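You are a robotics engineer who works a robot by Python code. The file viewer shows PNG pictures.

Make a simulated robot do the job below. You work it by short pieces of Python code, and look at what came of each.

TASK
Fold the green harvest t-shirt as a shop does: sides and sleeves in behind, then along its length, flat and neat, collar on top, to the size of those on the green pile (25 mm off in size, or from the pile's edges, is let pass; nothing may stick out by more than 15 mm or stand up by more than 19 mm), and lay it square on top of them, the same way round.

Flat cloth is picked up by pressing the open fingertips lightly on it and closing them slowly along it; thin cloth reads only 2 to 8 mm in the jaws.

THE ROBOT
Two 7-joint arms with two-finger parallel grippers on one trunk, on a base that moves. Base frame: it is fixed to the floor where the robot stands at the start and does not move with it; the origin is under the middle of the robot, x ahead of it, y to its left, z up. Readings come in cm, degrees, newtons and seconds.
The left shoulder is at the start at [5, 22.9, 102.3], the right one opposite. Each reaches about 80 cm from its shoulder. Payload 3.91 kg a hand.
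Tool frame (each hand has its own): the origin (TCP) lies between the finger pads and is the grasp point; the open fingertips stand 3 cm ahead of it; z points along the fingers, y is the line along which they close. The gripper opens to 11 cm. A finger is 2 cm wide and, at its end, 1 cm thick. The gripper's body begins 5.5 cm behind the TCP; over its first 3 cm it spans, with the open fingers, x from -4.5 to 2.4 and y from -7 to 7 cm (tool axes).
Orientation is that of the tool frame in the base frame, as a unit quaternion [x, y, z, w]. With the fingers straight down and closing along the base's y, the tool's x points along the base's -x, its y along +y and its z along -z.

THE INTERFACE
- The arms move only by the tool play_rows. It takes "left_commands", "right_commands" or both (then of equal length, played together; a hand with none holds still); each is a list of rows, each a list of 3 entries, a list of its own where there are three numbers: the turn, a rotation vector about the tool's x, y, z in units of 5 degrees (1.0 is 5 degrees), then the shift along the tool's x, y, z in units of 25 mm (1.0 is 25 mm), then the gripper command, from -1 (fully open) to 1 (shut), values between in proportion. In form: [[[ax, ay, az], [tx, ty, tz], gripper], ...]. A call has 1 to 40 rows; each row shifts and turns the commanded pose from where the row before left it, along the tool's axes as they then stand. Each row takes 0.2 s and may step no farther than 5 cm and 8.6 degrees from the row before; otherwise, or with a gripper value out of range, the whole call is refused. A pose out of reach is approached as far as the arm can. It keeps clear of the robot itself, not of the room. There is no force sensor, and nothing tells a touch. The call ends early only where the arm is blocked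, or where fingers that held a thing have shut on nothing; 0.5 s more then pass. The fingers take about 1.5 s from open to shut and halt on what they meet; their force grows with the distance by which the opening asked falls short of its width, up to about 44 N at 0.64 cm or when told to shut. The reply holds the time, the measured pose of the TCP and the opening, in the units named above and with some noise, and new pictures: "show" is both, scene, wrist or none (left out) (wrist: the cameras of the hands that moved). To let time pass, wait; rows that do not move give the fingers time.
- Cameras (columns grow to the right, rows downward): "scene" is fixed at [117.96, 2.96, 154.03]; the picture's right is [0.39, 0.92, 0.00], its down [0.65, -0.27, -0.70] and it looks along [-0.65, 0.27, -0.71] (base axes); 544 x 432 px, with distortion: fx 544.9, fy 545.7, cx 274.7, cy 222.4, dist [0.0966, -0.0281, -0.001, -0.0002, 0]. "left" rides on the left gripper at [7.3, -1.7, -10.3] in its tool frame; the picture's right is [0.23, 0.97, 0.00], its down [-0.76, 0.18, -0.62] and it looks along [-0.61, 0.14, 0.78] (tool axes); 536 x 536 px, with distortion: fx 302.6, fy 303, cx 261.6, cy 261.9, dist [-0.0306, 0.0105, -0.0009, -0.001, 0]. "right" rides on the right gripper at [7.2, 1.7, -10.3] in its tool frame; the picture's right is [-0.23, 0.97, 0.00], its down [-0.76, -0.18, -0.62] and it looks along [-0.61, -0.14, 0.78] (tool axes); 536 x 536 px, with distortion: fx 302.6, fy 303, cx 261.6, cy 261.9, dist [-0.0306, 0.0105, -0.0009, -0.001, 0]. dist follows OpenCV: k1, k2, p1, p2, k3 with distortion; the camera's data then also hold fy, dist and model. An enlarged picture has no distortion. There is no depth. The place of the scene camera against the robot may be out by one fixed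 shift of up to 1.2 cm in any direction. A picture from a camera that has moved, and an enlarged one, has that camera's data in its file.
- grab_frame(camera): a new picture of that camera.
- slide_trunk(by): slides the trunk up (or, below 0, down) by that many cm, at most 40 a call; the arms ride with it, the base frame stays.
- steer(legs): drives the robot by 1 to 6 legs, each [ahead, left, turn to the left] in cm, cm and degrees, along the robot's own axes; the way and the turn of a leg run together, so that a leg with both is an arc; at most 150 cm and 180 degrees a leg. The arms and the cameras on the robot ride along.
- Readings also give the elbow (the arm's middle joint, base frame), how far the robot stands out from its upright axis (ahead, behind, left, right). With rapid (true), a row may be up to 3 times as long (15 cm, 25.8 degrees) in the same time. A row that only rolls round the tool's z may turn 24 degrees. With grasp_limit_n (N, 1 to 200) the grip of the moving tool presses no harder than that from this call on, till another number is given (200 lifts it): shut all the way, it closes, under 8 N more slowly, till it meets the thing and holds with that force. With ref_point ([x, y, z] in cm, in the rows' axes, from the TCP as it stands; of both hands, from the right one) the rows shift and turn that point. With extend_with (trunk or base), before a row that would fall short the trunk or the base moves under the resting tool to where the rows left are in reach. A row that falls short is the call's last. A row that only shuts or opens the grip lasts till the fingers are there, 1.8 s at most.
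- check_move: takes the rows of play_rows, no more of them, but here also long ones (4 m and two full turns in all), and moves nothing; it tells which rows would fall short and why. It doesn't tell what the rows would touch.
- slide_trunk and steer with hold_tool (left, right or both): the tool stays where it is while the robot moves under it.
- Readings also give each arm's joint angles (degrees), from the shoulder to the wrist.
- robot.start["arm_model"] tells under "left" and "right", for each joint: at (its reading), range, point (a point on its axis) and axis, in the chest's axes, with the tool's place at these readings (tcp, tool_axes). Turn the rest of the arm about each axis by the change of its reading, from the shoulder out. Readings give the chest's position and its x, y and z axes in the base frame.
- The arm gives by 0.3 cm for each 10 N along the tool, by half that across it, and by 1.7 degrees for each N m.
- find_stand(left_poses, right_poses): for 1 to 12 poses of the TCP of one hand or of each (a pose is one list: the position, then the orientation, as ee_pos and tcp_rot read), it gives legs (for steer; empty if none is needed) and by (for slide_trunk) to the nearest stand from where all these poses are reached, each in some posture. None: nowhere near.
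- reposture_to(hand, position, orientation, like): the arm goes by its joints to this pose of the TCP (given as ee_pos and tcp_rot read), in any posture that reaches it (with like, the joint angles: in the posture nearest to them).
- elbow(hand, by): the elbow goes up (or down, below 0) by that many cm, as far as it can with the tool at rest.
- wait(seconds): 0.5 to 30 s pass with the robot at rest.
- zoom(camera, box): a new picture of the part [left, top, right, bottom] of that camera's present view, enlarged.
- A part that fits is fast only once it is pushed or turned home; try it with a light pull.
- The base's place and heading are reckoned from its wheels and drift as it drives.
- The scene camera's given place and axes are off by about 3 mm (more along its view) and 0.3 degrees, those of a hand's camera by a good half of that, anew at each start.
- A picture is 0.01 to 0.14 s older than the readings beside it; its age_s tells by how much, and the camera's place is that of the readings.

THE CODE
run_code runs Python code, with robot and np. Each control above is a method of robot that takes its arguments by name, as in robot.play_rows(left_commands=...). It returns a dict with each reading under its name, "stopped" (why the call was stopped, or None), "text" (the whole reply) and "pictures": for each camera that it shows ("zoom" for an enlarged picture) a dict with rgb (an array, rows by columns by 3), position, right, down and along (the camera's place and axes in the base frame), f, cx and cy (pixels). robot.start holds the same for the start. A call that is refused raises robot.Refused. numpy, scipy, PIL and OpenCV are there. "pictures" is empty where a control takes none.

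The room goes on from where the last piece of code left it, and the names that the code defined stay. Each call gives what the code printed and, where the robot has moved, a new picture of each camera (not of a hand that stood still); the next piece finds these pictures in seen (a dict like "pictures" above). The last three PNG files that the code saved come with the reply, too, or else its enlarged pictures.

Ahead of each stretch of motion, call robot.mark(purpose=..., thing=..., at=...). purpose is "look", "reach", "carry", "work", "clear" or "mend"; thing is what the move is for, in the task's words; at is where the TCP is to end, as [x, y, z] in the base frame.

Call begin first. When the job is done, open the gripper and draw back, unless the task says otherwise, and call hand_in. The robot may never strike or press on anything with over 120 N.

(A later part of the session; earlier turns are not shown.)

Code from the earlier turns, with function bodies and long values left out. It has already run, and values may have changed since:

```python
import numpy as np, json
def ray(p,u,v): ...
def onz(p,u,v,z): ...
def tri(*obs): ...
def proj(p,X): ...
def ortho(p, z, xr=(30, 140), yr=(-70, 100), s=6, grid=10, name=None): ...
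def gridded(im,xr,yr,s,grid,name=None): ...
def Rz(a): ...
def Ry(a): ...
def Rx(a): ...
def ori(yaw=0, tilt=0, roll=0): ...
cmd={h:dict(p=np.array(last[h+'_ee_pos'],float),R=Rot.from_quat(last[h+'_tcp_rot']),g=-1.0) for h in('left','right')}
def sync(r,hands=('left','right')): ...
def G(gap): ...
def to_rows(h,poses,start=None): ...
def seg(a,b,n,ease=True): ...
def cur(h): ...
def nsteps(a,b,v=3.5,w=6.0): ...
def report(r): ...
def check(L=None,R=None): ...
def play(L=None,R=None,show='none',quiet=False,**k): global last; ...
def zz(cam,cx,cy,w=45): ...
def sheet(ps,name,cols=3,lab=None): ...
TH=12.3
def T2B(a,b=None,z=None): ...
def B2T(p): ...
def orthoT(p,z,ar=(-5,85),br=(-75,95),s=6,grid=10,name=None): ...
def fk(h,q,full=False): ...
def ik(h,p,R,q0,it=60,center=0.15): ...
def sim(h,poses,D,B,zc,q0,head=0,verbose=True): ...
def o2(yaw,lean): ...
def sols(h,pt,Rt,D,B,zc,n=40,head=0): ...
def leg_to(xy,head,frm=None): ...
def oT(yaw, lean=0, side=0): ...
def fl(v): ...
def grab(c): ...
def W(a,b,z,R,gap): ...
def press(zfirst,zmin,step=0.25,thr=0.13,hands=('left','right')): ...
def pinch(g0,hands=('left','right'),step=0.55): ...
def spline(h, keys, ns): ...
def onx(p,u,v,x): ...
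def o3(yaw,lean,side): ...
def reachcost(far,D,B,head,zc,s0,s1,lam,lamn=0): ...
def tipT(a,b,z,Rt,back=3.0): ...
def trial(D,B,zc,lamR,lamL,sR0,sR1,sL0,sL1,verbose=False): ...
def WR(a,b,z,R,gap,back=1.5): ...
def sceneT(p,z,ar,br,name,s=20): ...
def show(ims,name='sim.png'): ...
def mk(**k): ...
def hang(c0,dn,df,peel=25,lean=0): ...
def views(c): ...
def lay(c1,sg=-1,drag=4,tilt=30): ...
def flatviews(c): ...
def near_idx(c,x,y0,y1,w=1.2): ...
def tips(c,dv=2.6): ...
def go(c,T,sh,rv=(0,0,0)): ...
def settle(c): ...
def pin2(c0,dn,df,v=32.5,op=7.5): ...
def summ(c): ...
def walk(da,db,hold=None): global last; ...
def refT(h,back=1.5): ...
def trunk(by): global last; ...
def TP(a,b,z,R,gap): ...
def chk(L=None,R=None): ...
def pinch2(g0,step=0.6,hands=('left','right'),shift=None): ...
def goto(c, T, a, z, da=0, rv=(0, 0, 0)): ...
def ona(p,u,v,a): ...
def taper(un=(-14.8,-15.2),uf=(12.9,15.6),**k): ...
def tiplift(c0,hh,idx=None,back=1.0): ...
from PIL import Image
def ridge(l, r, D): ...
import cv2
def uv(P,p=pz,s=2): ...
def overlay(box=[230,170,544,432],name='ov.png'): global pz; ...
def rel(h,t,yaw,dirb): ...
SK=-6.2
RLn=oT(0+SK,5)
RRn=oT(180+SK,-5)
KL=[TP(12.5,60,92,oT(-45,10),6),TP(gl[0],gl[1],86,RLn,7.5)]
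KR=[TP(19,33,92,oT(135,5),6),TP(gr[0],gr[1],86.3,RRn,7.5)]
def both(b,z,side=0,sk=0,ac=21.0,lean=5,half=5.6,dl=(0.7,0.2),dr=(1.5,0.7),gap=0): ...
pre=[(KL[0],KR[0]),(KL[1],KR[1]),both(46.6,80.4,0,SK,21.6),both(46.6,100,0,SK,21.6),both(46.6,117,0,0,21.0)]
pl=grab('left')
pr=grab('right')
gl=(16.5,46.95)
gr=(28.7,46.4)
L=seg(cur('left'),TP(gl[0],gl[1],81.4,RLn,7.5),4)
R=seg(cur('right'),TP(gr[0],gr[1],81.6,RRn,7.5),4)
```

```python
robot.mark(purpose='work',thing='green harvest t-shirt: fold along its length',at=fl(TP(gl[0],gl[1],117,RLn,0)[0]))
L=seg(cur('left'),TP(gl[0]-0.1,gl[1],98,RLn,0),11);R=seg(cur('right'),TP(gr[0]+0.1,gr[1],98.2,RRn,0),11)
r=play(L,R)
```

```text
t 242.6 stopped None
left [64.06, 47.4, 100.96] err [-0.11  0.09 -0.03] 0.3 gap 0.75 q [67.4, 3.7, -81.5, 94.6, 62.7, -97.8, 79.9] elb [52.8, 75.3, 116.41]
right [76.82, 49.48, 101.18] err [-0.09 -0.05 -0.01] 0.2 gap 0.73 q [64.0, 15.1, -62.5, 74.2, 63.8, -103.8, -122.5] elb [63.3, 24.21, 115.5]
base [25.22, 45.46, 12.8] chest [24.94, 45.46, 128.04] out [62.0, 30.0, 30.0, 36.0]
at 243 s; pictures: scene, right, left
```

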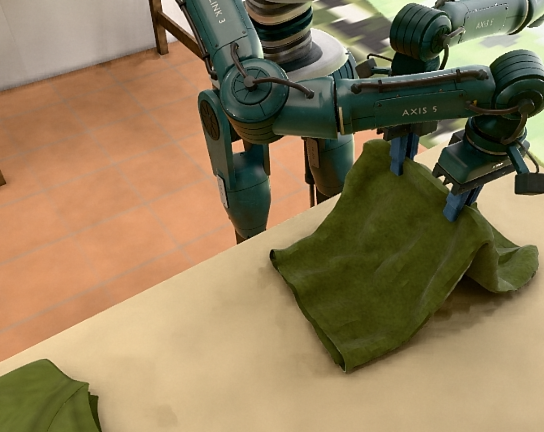

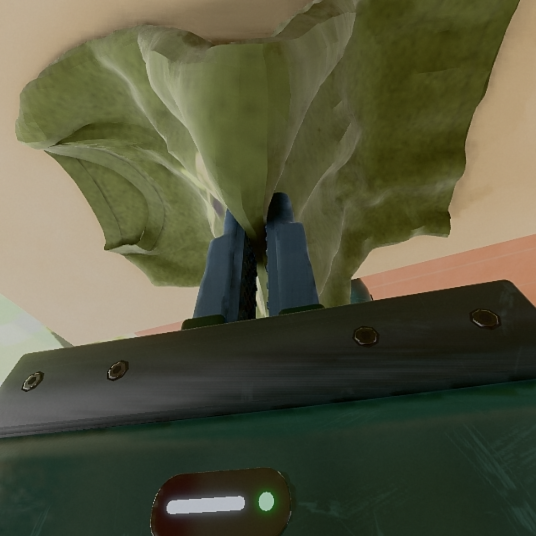

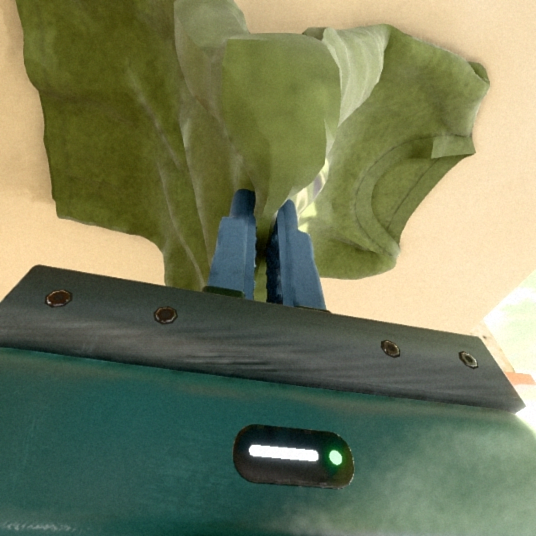

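```python
HALF=5.85
k1=both(46.2,109,0,-4.5,21.4,half=HALF);k2=both(46.2,117.5,0,0,21.0,half=HALF)
print([B2T(k[0]) for k in k1],[B2T(k[0]) for k in k2],B2T(cmd['left']['p']),B2T(cmd['right']['p']))
L=spline('left',[k1[0],k2[0]],[7,8]);R=spline('right',[k1[1],k2[1]],[7,8])
if chk(L,R): r=play(L,R)
```

```text
[array([ 16.01,  46.86, 111.99]), array([ 28.99,  46.44, 112.29])] [array([ 15.59,  46.4 , 120.49]), array([ 28.61,  46.9 , 120.79])] [ 16.14  46.95 100.99] [ 29.06  46.4  101.19]
every row is in reach
t 246.3 stopped None
left [63.71, 46.69, 120.44] err [-0.04  0.03 -0.05] 0.3 gap 0.75 q [99.6, 2.0, -79.1, 92.2, 95.2, -100.9, 90.4] elb [54.71, 74.81, 133.4]
right [76.17, 49.87, 120.83] err [-0.19 -0.05  0.04] 0.2 gap 0.73 q [100.9, 17.8, -84.9, 72.9, 101.7, -103.7, -122.2] elb [65.41, 23.5, 133.81]
base [25.22, 45.46, 12.8] chest [24.95, 45.48, 127.92] out [62.0, 30.0, 30.0, 37.0]
at 246 s; pictures: scene, right, left
```

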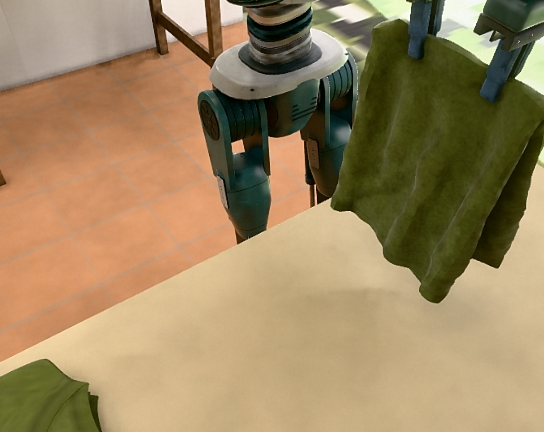

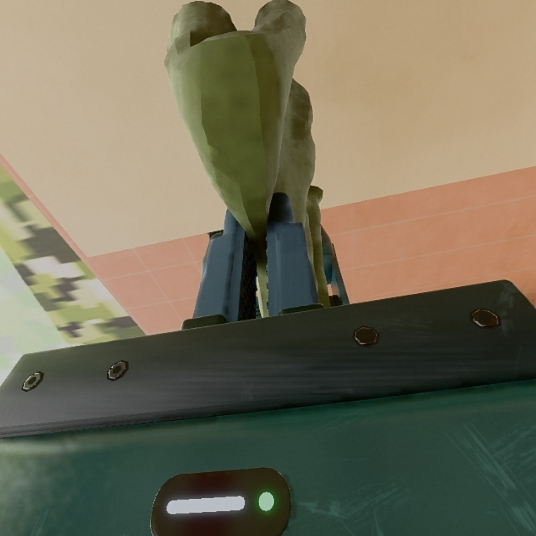

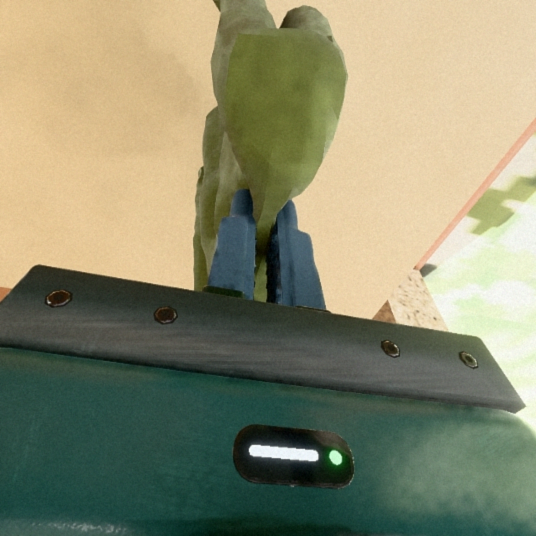

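```python
ps=grab('scene');pl=grab('left');pr=grab('right')
zs=robot.zoom(camera='scene',box=[300,0,544,320])['pictures']['zoom']
X,e=tri((ps,331,207),(pr,315,187));print('hem near',B2T(X),e)
def onb(p,u,v,b):
    o,r=ray(p,u,v);o=B2T(o);r=Rz(-TH).apply(r);return o+r*(b-o[1])/r[1]
for n,u,v,bs in [('hem near',331,207,(40,42,44)),('hem far',437,302,(40,42,44)),('hem mid',385,260,(42,44)),('sh far',497,267,(46,48,50)),('ridge near',378,22,(45,46)),('ridge far',543,98,(45,46))]:
    print(n,[onb(ps,u,v,b).round(1).tolist() for b in bs])
for n,p,u,v in [('R hem far',pr,285,0),('R sh far',pr,200,2),('L hem near',pl,235,0),('L sh near',pl,305,7),('R ridge far',pr,235,32),('L ridge near',pl,280,30)]:
    print(n,[B2T(onz(p,u,v,z)).round(1).tolist() for z in (86,90,100,110,118)])
```

```text
hem near [ 8.53 41.04 86.29] [np.float64(1.38), np.float64(1.38)]
hem near [[8.2, 40.0, 88.1], [6.1, 42.0, 85.3], [3.9, 44.0, 82.6]]
hem far [[32.9, 40.0, 87.9], [31.8, 42.0, 85.1], [30.7, 44.0, 82.4]]
hem mid [[20.5, 42.0, 84.3], [18.9, 44.0, 81.5]]
sh far [[36.3, 46.0, 95.1], [35.4, 48.0, 92.9], [34.6, 50.0, 90.8]]
ridge near [[8.3, 45.0, 119.9], [7.3, 46.0, 119.2]]
ridge far [[33.7, 45.0, 121.1], [33.2, 46.0, 120.5]]
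R hem far [[34.3, 41.9, 86.0], [34.5, 42.2, 90.0], [34.9, 42.9, 100.0], [35.4, 43.6, 110.0], [35.8, 44.2, 118.0]]
R sh far [[36.3, 51.3, 86.0], [36.3, 50.7, 90.0], [36.3, 49.3, 100.0], [36.4, 47.9, 110.0], [36.4, 46.8, 118.0]]
L hem near [[9.8, 41.5, 86.0], [9.6, 41.8, 90.0], [9.1, 42.6, 100.0], [8.5, 43.3, 110.0], [8.0, 43.9, 118.0]]
L sh near [[8.7, 49.3, 86.0], [8.6, 48.9, 90.0], [8.3, 47.9, 100.0], [8.0, 46.9, 110.0], [7.7, 46.0, 118.0]]
R ridge far [[32.7, 48.2, 86.0], [33.1, 48.0, 90.0], [33.9, 47.2, 100.0], [34.7, 46.5, 110.0], [35.4, 45.9, 118.0]]
L ridge near [[11.3, 47.1, 86.0], [11.0, 46.9, 90.0], [10.1, 46.4, 100.0], [9.2, 45.9, 110.0], [8.4, 45.4, 118.0]]
at 247 s; pictures: 263_zoom.png
```

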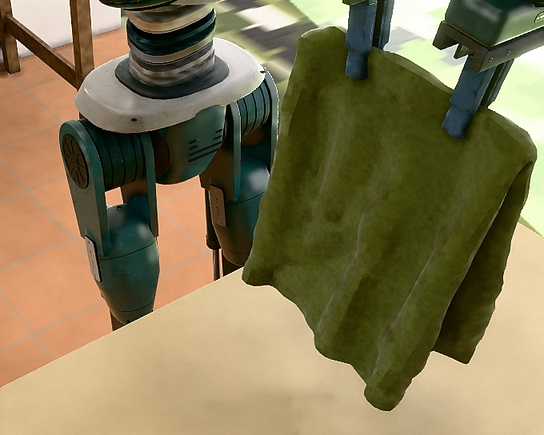

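```python
zp=robot.zoom(camera='scene',box=[0,335,130,432])['pictures']['zoom']
Image.fromarray(cv2.resize(zp['rgb'],None,fx=1.8,fy=1.8,interpolation=cv2.INTER_CUBIC)).save('zp.png')
orthoT(zp,84,(0,30),(-25,5),25,5,'op.png')
import os;print(sorted([f for f in os.listdir('.') if f.endswith('png')],key=os.path.getmtime)[:200])
```

```text
['p0_scene.png', 'p0_right.png', 'p0_left.png', 'o_scene.png', 'o_left.png', 'o_right.png', 's1.png', 's2.png', 'sim2.png', 'o3.png', 'sim.png', 'sim_packet.png', 'sim_strip.png', 'o2.png', 's.png', 'l.png', 'r.png', 'o0.png', 'ov.png', 'zl.png', 'o1.png', 'ol.png', 'or.png', 'zp.png', 'op.png']
at 247 s; pictures: zp.png, op.png
```

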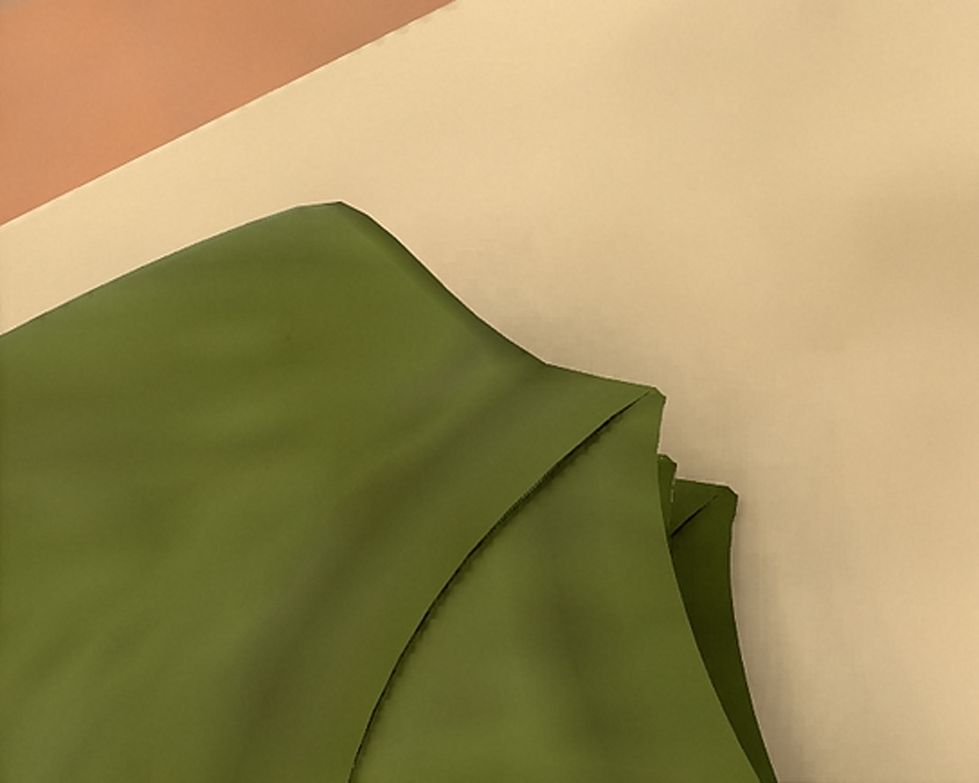

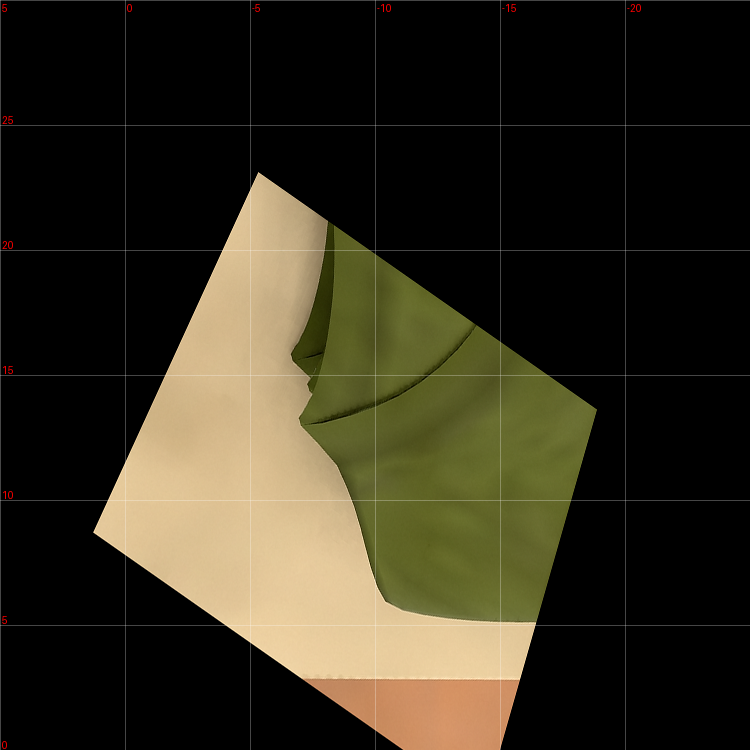

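```python
robot.mark(purpose='carry',thing='green harvest t-shirt, to the green pile',at=fl(T2B(21,2,120.5)))
r=walk(0,-44.0)
report(r)
print(refT('left',3),refT('right',3))
pl=grab('left');pr=grab('right');ps=grab('scene')
orthoT(pl,85,(-5,45),(-45,15),12,5,'ol.png')
orthoT(pr,85,(-5,45),(-45,15),12,5,'or.png')
```

```text
walk None [33.72, 3.35, 13.3] chest T [-22.7   10.17 127.92] 13.16
t 251.2 stopped None
left [72.79, 4.56, 120.38] err [0. 0. 0.] 0.0 gap 0.75 q [99.5, 2.0, -79.1, 92.3, 95.1, -100.9, 90.4] elb [63.61, 32.7, 133.4]
right [85.29, 7.78, 120.77] err [0. 0. 0.] 0.0 gap 0.73 q [100.8, 17.8, -84.8, 72.8, 101.6, -103.7, -122.3] elb [74.59, -18.6, 133.71]
base [33.72, 3.35, 13.3] chest [34.05, 3.1, 127.92] out [62.0, 30.0, 30.0, 37.0]
[ 15.71   3.35 117.39] [ 28.1    3.82 117.78]
at 252 s; pictures: scene, right, left, ol.png, or.png
```

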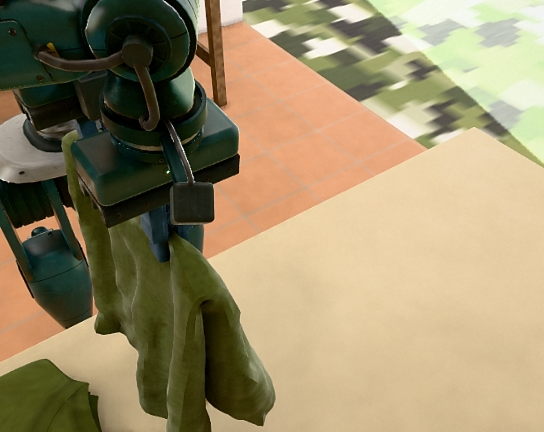

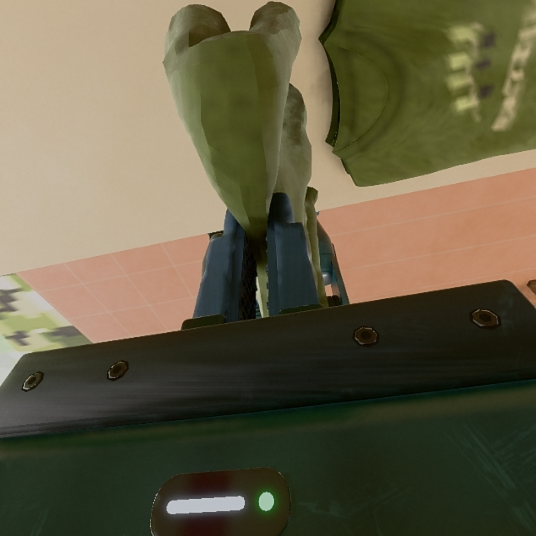

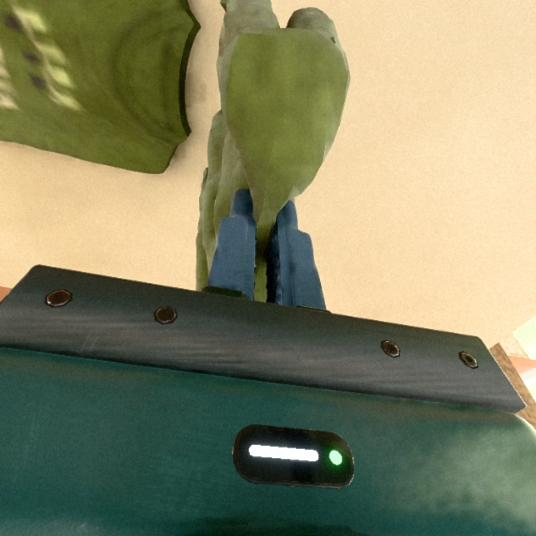

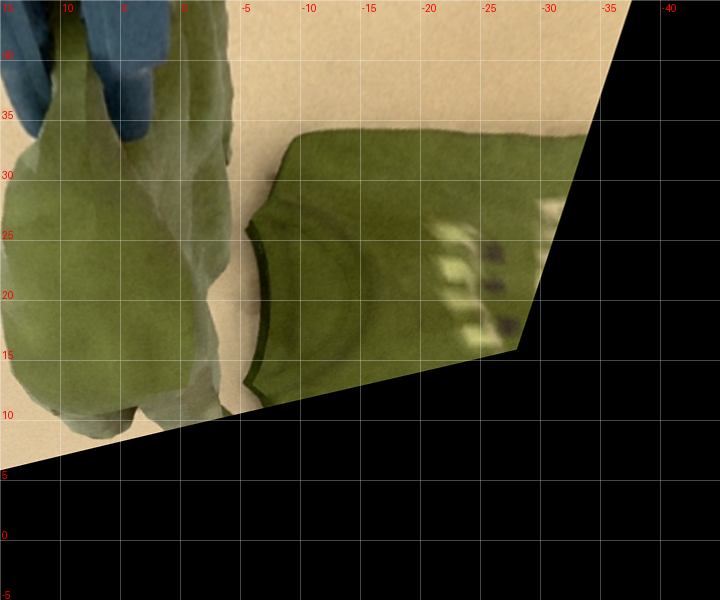

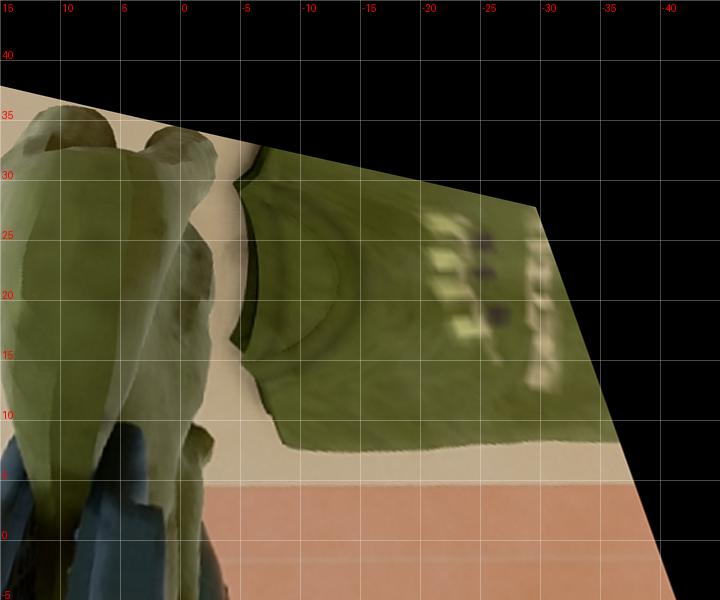

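```python
zs=robot.zoom(camera='scene',box=[40,200,320,432])['pictures']['zoom']
Image.fromarray(cv2.resize(zs['rgb'],None,fx=1.8,fy=1.8,interpolation=cv2.INTER_CUBIC)).save('zp.png')
for n,u,v in [('lump',268,420),('hem near',97,330),('hem mid',150,412)]:
    print(n,[onb(ps,u,v,b).round(1).tolist() for b in ((6,7,8,9) if n=='lump' else (-3,-2,-1))],[ona(ps,u,v,a).round(1).tolist() for a in (8,21,34)])
```

```text
lump [[38.3, 6.0, 100.5], [36.8, 7.0, 96.6], [35.3, 8.0, 92.7], [33.8, 9.0, 88.8]] [[8.0, 26.1, 22.8], [21.0, 17.5, 56.1], [34.0, 8.9, 89.3]]
hem near [[8.2, -3.0, 87.3], [-2.4, -2.0, 73.5], [-12.9, -1.0, 59.8]] [[8.0, -3.0, 87.1], [21.0, -4.2, 104.1], [34.0, -5.4, 121.0]]
hem mid [[28.7, -3.0, 96.7], [22.3, -2.0, 84.8], [16.0, -1.0, 73.0]] [[8.0, 0.3, 57.9], [21.0, -1.8, 82.3], [34.0, -3.8, 106.7]]
at 253 s; pictures: zp.png
```

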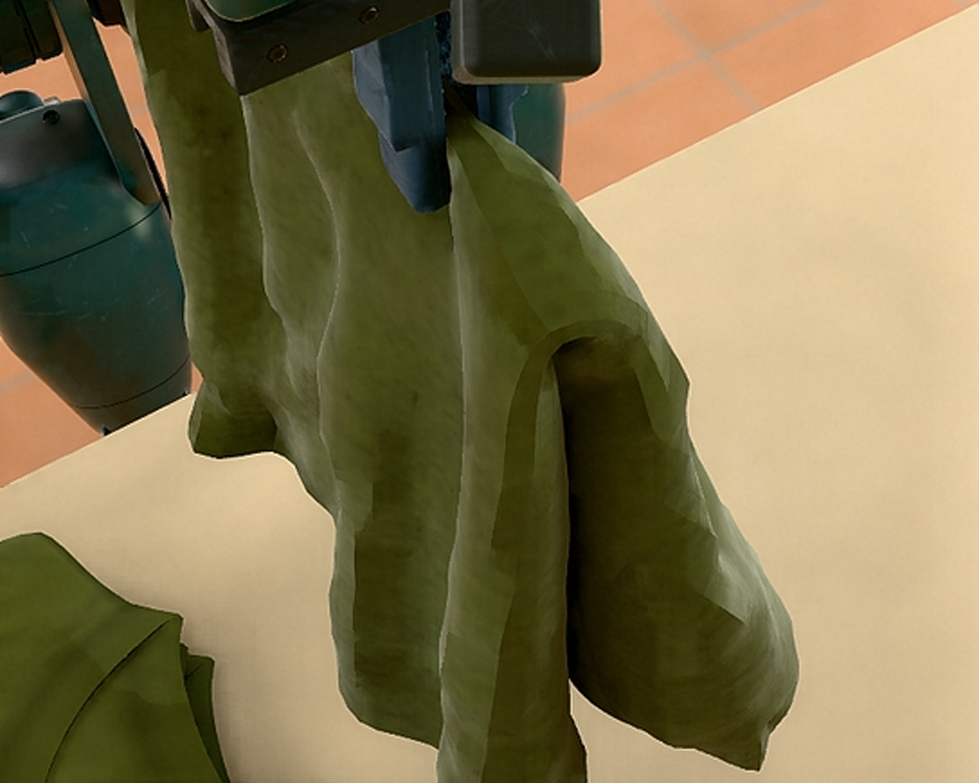

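```python
r=walk(0.2,-18.5,hold='both')
report(r)
print(refT('left',3),refT('right',3))
pl=grab('left');pr=grab('right');ps=grab('scene')
orthoT(pl,85,(0,40),(-40,15),14,5,'ol.png')
orthoT(pr,85,(0,40),(-40,15),14,5,'or.png')
```

```text
walk None [37.67, -15.02, 12.8] chest T [-22.58  -8.13 127.87] 13.06
t 257.4 stopped None
left [72.8, 4.62, 120.39] err [0. 0. 0.] 0.0 gap 0.75 q [96.6, 35.9, -74.9, 116.2, 98.5, -103.8, 80.7] elb [59.29, 30.71, 131.41]
right [85.27, 7.92, 120.73] err [0. 0. 0.] 0.0 gap 0.73 q [102.2, -19.9, -84.4, 30.7, 98.5, -103.4, -127.0] elb [72.41, -17.51, 134.1]
base [37.67, -15.02, 12.8] chest [38.07, -14.75, 127.87] out [62.0, 30.0, 46.0, 30.0]
[ 15.73   3.4  117.4 ] [ 28.12   3.96 117.74]
at 258 s; pictures: scene, ol.png, or.png
```

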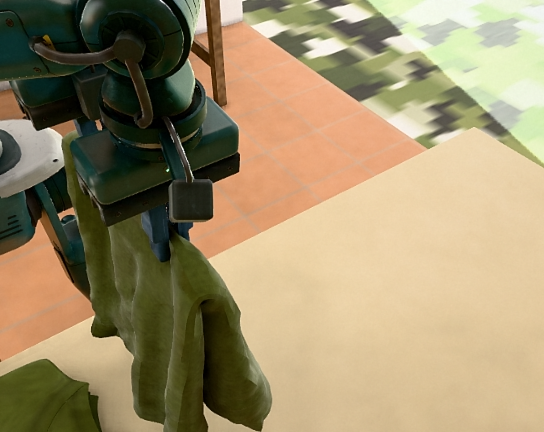

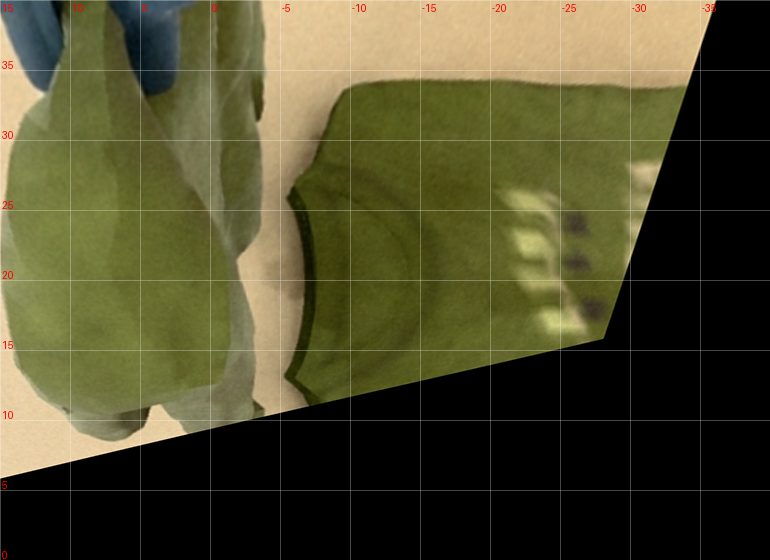

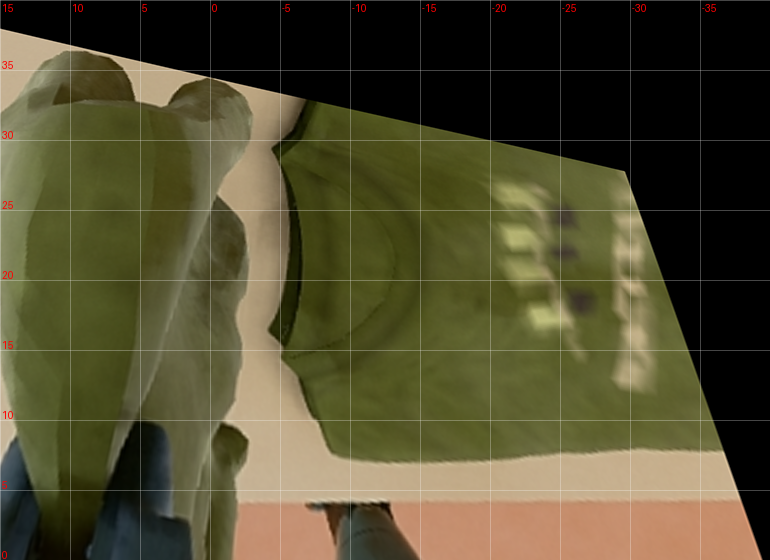

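```python
def rid(B,z,side=0,al=14.55,ar=26.95,db=0.9,gap=0,lean=5):
    return (TP(al,B,z,oT(0,lean,side),gap),TP(ar,B+db,z+0.33,oT(180,-lean,side),gap))
K=[rid(-0.3,114.3,0,14.9,27.3,0.8),rid(-5,113.0),rid(-11.5,111.3,3),rid(-20,104,8)]
ns=[5,4,5,9]
L=spline('left',[k[0] for k in K],ns);R=spline('right',[k[1] for k in K],ns)
if chk(L,R):
    robot.mark(purpose='carry',thing='green harvest t-shirt: lay it on the green pile',at=fl(T2B(20.7,-38,89.5)))
    r=play(L,R)
    pl=grab('left');pr=grab('right');ps=grab('scene')
    zs=robot.zoom(camera='scene',box=[0,290,180,432])['pictures']['zoom']
```

```text
every row is in reach
t 265.5 stopped None
left [76.71, -18.91, 106.95] err [ 0.   -0.01 -0.01] 0.3 gap 0.75 q [91.2, -11.6, -94.1, 82.1, 87.2, -93.8, 92.6] elb [68.8, 7.51, 127.79]
right [89.17, -15.26, 107.25] err [ 0.03  0.01 -0.04] 0.3 gap 0.73 q [85.9, 32.4, -86.5, 86.9, 94.9, -87.7, -125.2] elb [78.0, -44.31, 125.51]
base [37.67, -15.03, 12.8] chest [38.08, -14.76, 127.34] out [60.0, 30.0, 30.0, 44.0]
at 266 s; pictures: scene, right, left, 281_zoom.png
```

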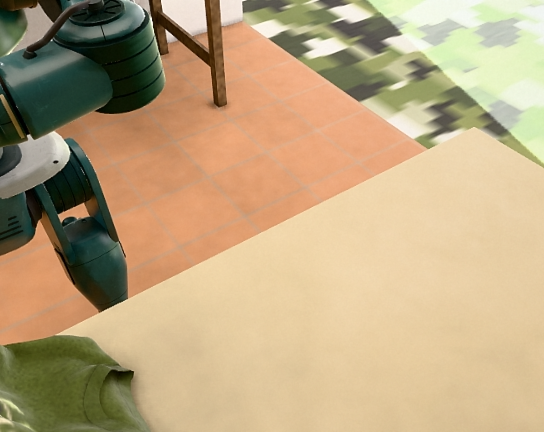

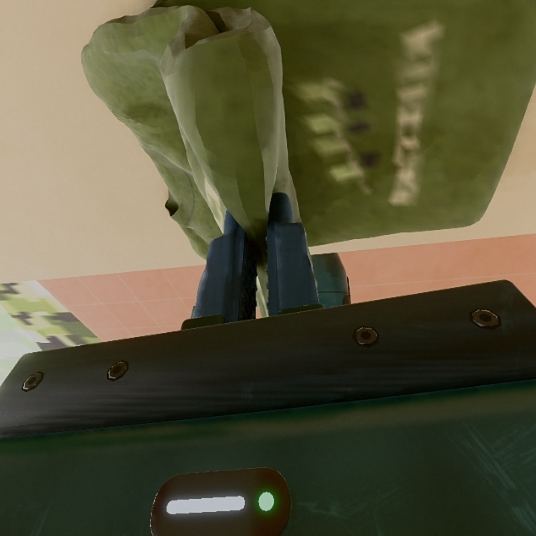

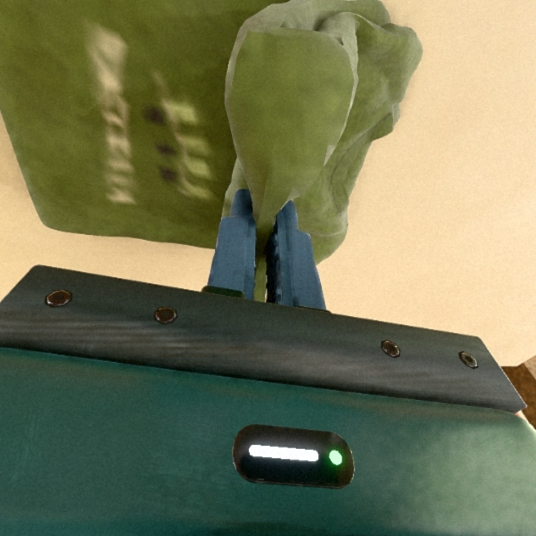

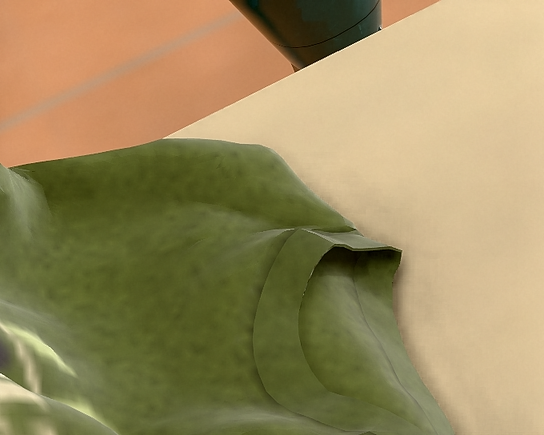

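```python
orthoT(zs,87,(0,30),(-25,5),22,5,'op.png')
orthoT(pl,85.5,(0,40),(-48,5),16,5,'ol.png')
orthoT(pr,85.5,(0,40),(-48,5),16,5,'or.png')
X,e=tri((ps,134,372),(pr,171,215));print('collar tip near',B2T(X),e)
print([B2T(onz(ps,134,372,z)).round(1).tolist() for z in (84,86,88)],[B2T(onz(pr,171,215,z)).round(1).tolist() for z in (84,86,88)],[B2T(onz(pl,393,131,z)).round(1).tolist() for z in (84,86,88)])
```

```text
collar tip near [15.02 -1.21 84.1 ] [np.float64(0.25), np.float64(0.25)]
[[15.3, -1.2, 84.0], [16.5, -1.4, 86.0], [17.8, -1.6, 88.0]] [[14.7, -1.1, 84.0], [15.9, -2.4, 86.0], [17.2, -3.7, 88.0]] [[15.0, -2.3, 84.0], [14.5, -3.6, 86.0], [13.9, -4.9, 88.0]]
at 266 s; pictures: op.png, ol.png, or.png
```

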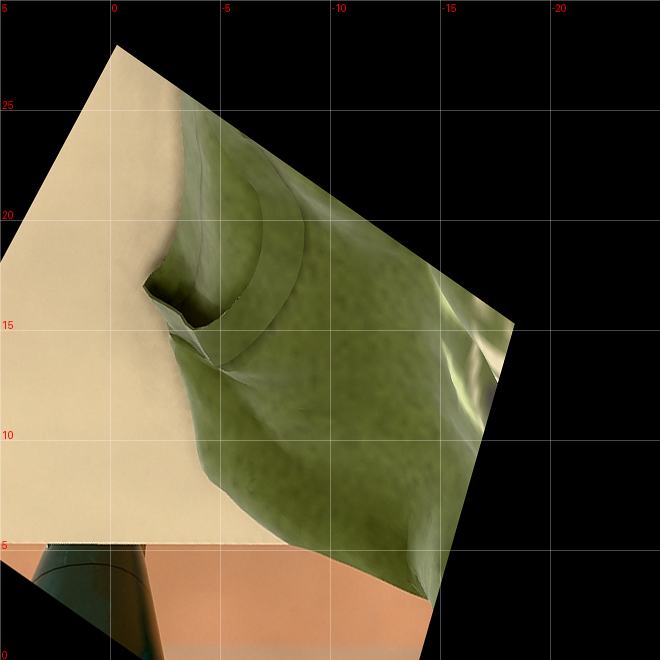

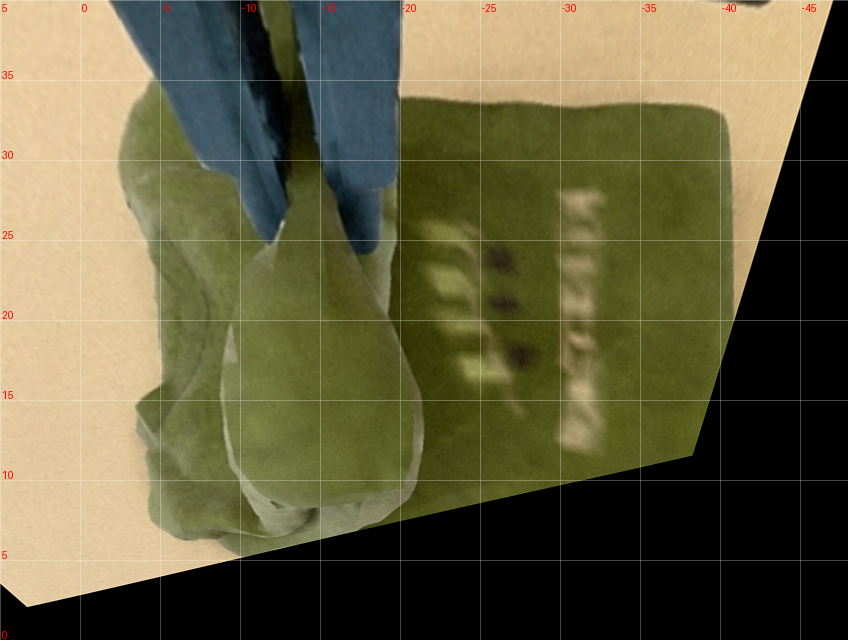

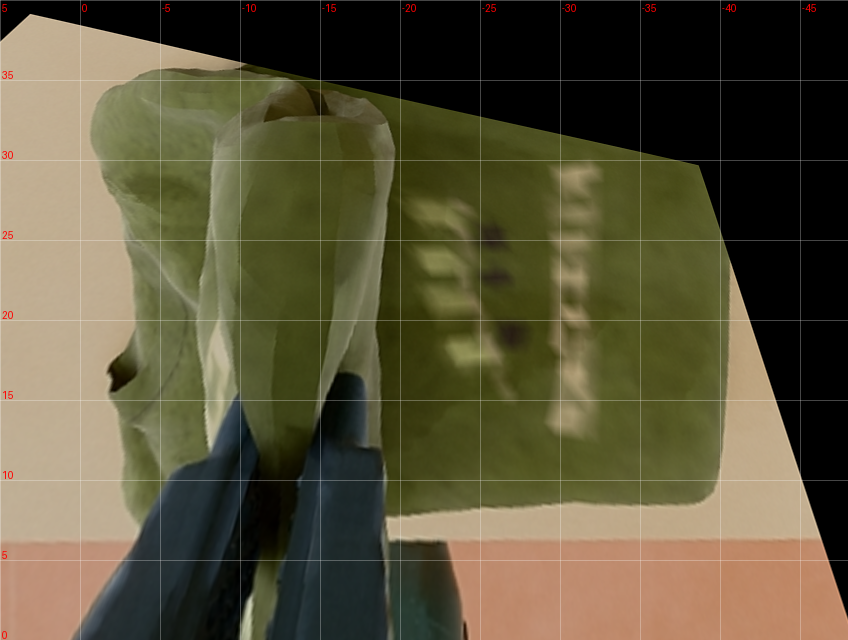

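```python
r=walk(0.0,-22.0,hold='both')
report(r)
print(refT('left',3),refT('right',3))
pl=grab('left');pr=grab('right');ps=grab('scene')
orthoT(pl,84.7,(0,40),(-48,5),16,5,'ol.png')
orthoT(pr,84.7,(0,40),(-48,5),16,5,'or.png')
K=[rid(-27.5,103,14),rid(-33,98.6,20),rid(-37,92.5,25),rid(-38,88,27)]
ns=[6,6,6,5]
L=spline('left',[k[0] for k in K],ns);R=spline('right',[k[1] for k in K],ns)
chk(L,R)
```

```text
walk None [43.17, -36.29, 13.4] chest T [-22.36 -29.87 127.32] 13.21
t 271.0 stopped None
left [76.74, -18.54, 106.9] err [0. 0. 0.] 0.0 gap 0.75 q [92.9, 29.5, -96.2, 119.2, 84.5, -92.5, 88.5] elb [66.59, 6.99, 128.51]
right [89.15, -14.81, 107.26] err [0. 0. 0.] 0.0 gap 0.73 q [86.8, -5.0, -87.1, 57.3, 93.5, -86.2, -117.6] elb [81.81, -45.58, 125.7]
base [43.17, -36.29, 13.4] chest [42.92, -35.95, 127.32] out [60.0, 30.0, 42.0, 30.0]
[ 14.66 -19.65 103.94] [ 27.06 -18.66 104.3 ]
every row is in reach
at 271 s; pictures: scene, right, left, ol.png, or.png
```

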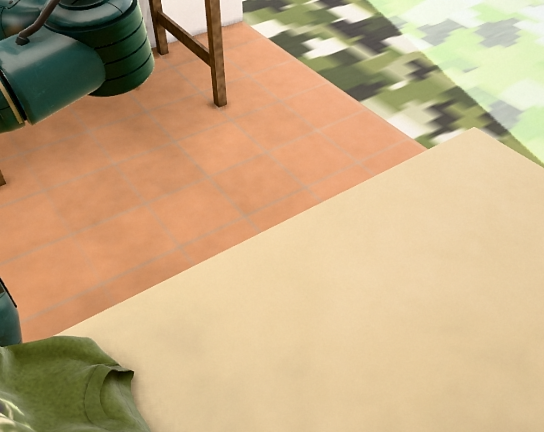

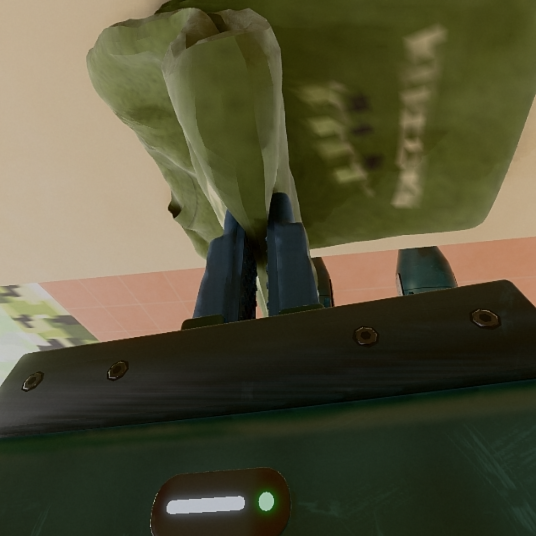

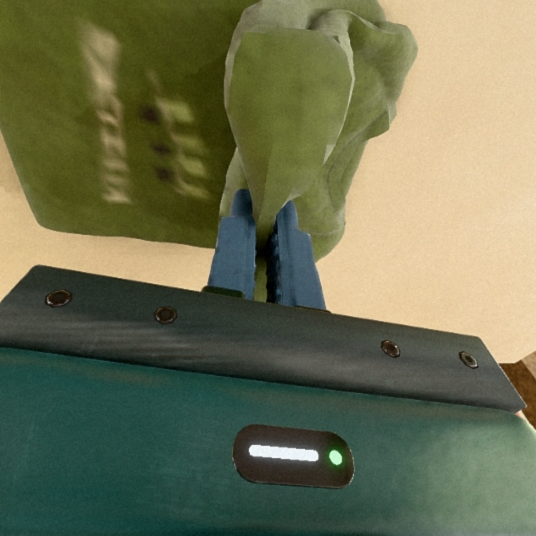

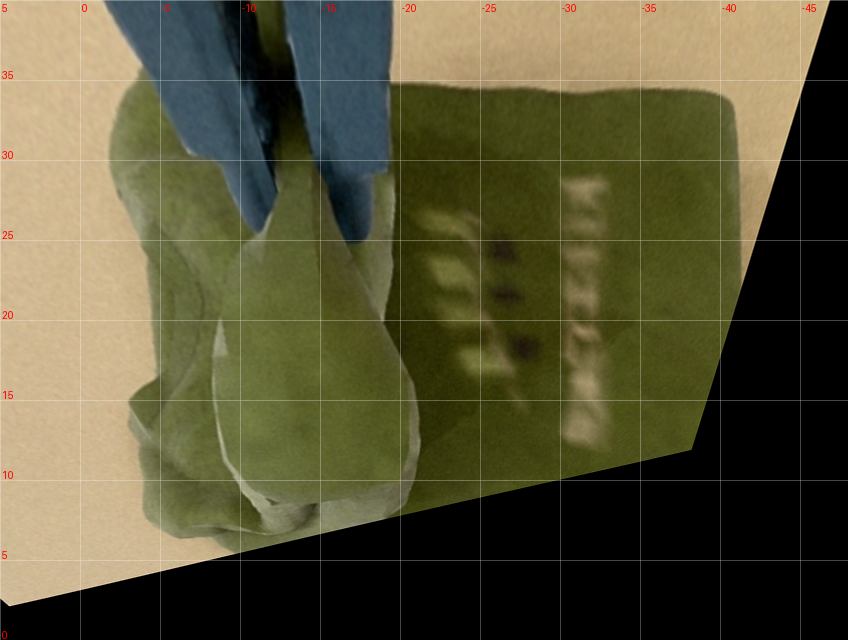

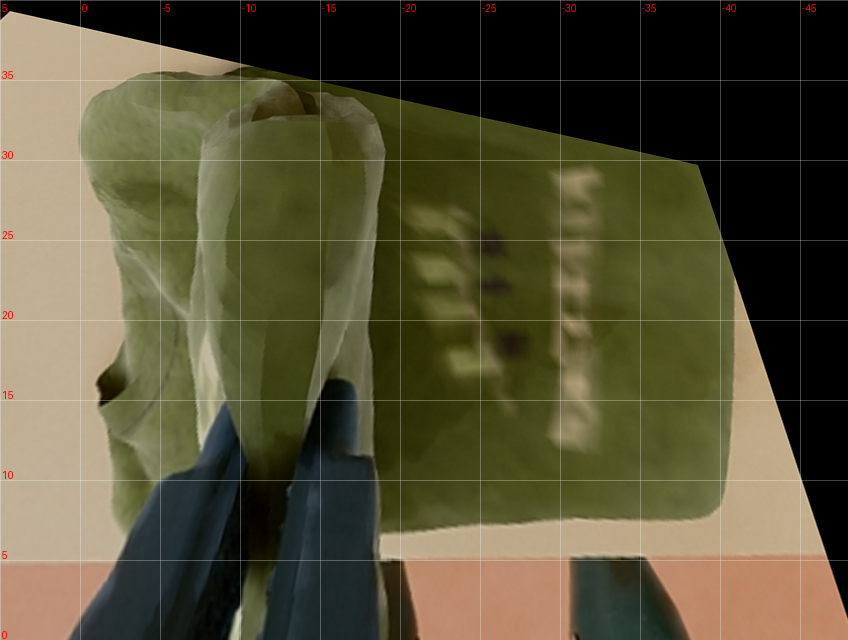

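```python
K=[rid(-27.5,103,14,14.65,27.05),rid(-33,98.6,20,14.65,27.05)]
ns=[7,7]
L=spline('left',[k[0] for k in K],ns);R=spline('right',[k[1] for k in K],ns)
r=play(L,R)
pl=grab('left');pr=grab('right');ps=grab('scene')
zs=robot.zoom(camera='scene',box=[0,290,180,432])['pictures']['zoom']
orthoT(zs,86,(0,30),(-25,5),22,5,'op.png')
orthoT(pl,86.5,(0,40),(-48,5),16,5,'ol.png')
orthoT(pr,86.5,(0,40),(-48,5),16,5,'or.png')
```

```text
t 274.3 stopped None
left [79.7, -32.25, 101.47] err [-0.01 -0.07  0.06] 0.4 gap 0.75 q [86.4, -5.1, -102.3, 89.5, 82.7, -98.2, 93.9] elb [73.39, -10.1, 125.6]
right [92.09, -28.62, 101.8] err [-0.05 -0.08  0.06] 0.3 gap 0.73 q [76.2, 25.7, -84.8, 82.8, 93.0, -73.6, -125.5] elb [82.9, -62.1, 121.32]
base [43.17, -36.3, 13.4] chest [42.91, -35.97, 127.94] out [60.0, 30.0, 30.0, 41.0]
at 275 s; pictures: scene, right, left, op.png, ol.png, or.png
```

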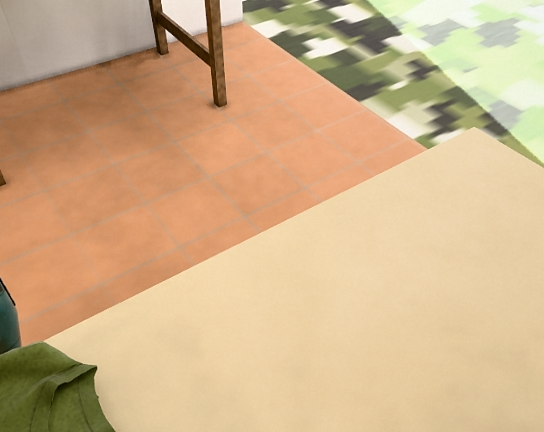

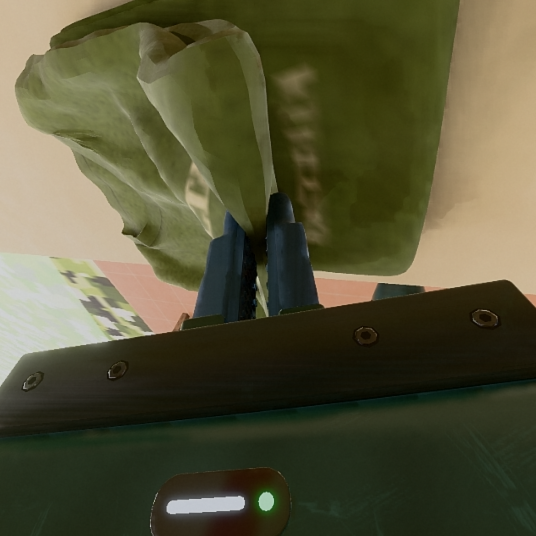

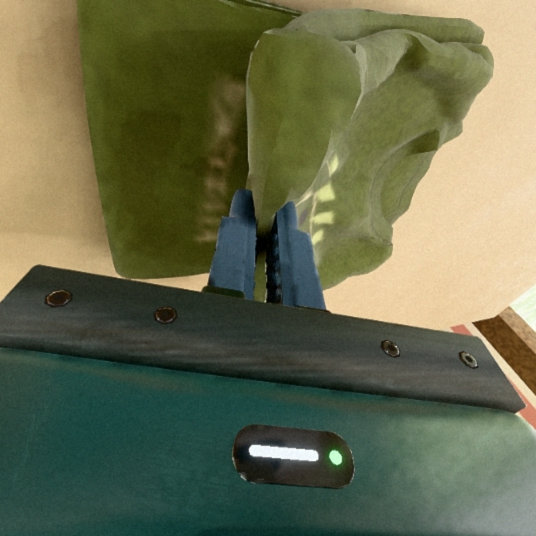

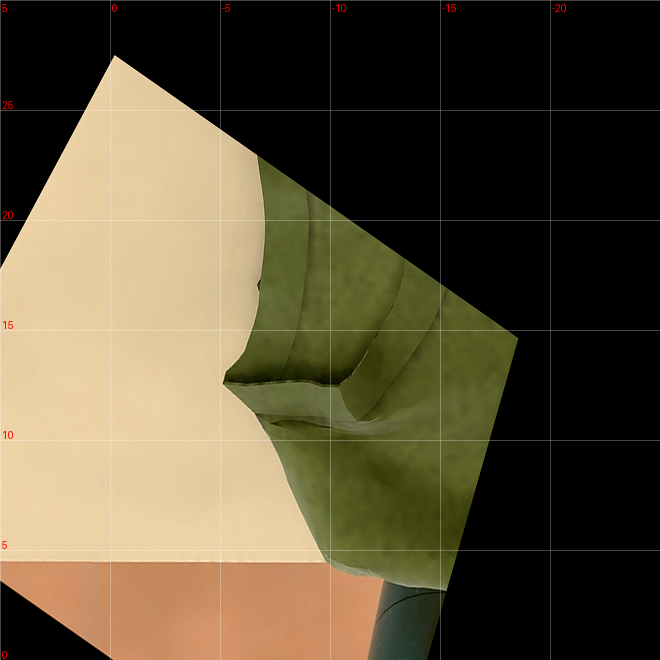

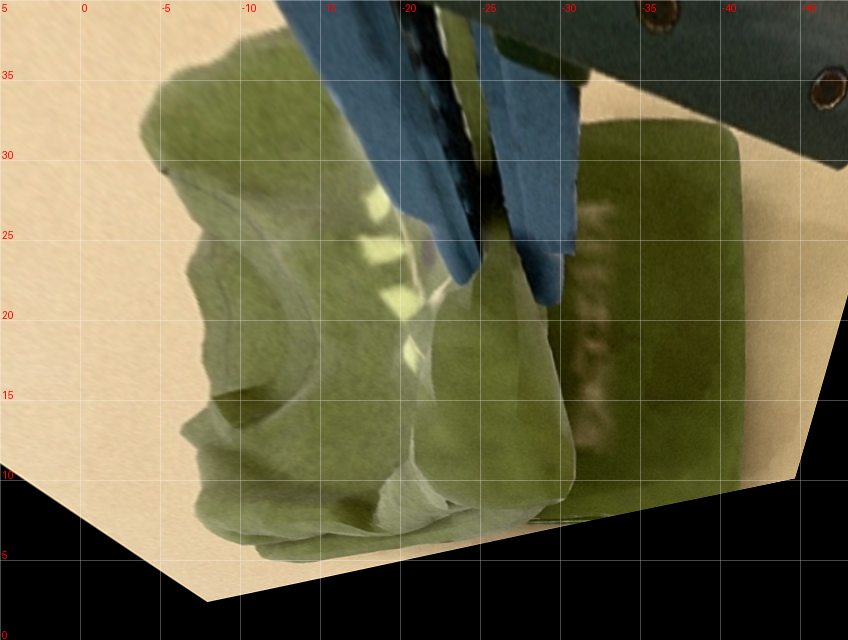

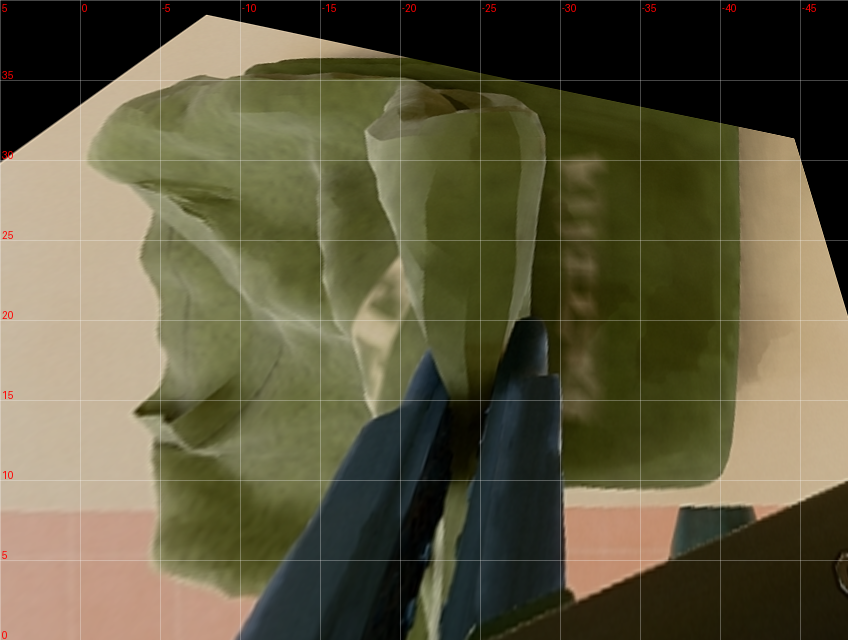

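```python
zl=robot.zoom(camera='left',box=[250,0,510,260])['pictures']['zoom']
zr=robot.zoom(camera='right',box=[0,0,280,280])['pictures']['zoom']
for p,n in((zl,'zl.png'),(zr,'zr.png')): Image.fromarray(cv2.resize(p['rgb'],None,fx=1.7,fy=1.7,interpolation=cv2.INTER_CUBIC)).save(n)
print(B2T(np.array(zl['position'])),B2T(np.array(zr['position'])))
```

```text
[  6.12 -38.95 109.84] [ 35.28 -38.25 110.31]
at 275 s; pictures: zl.png, zr.png
```

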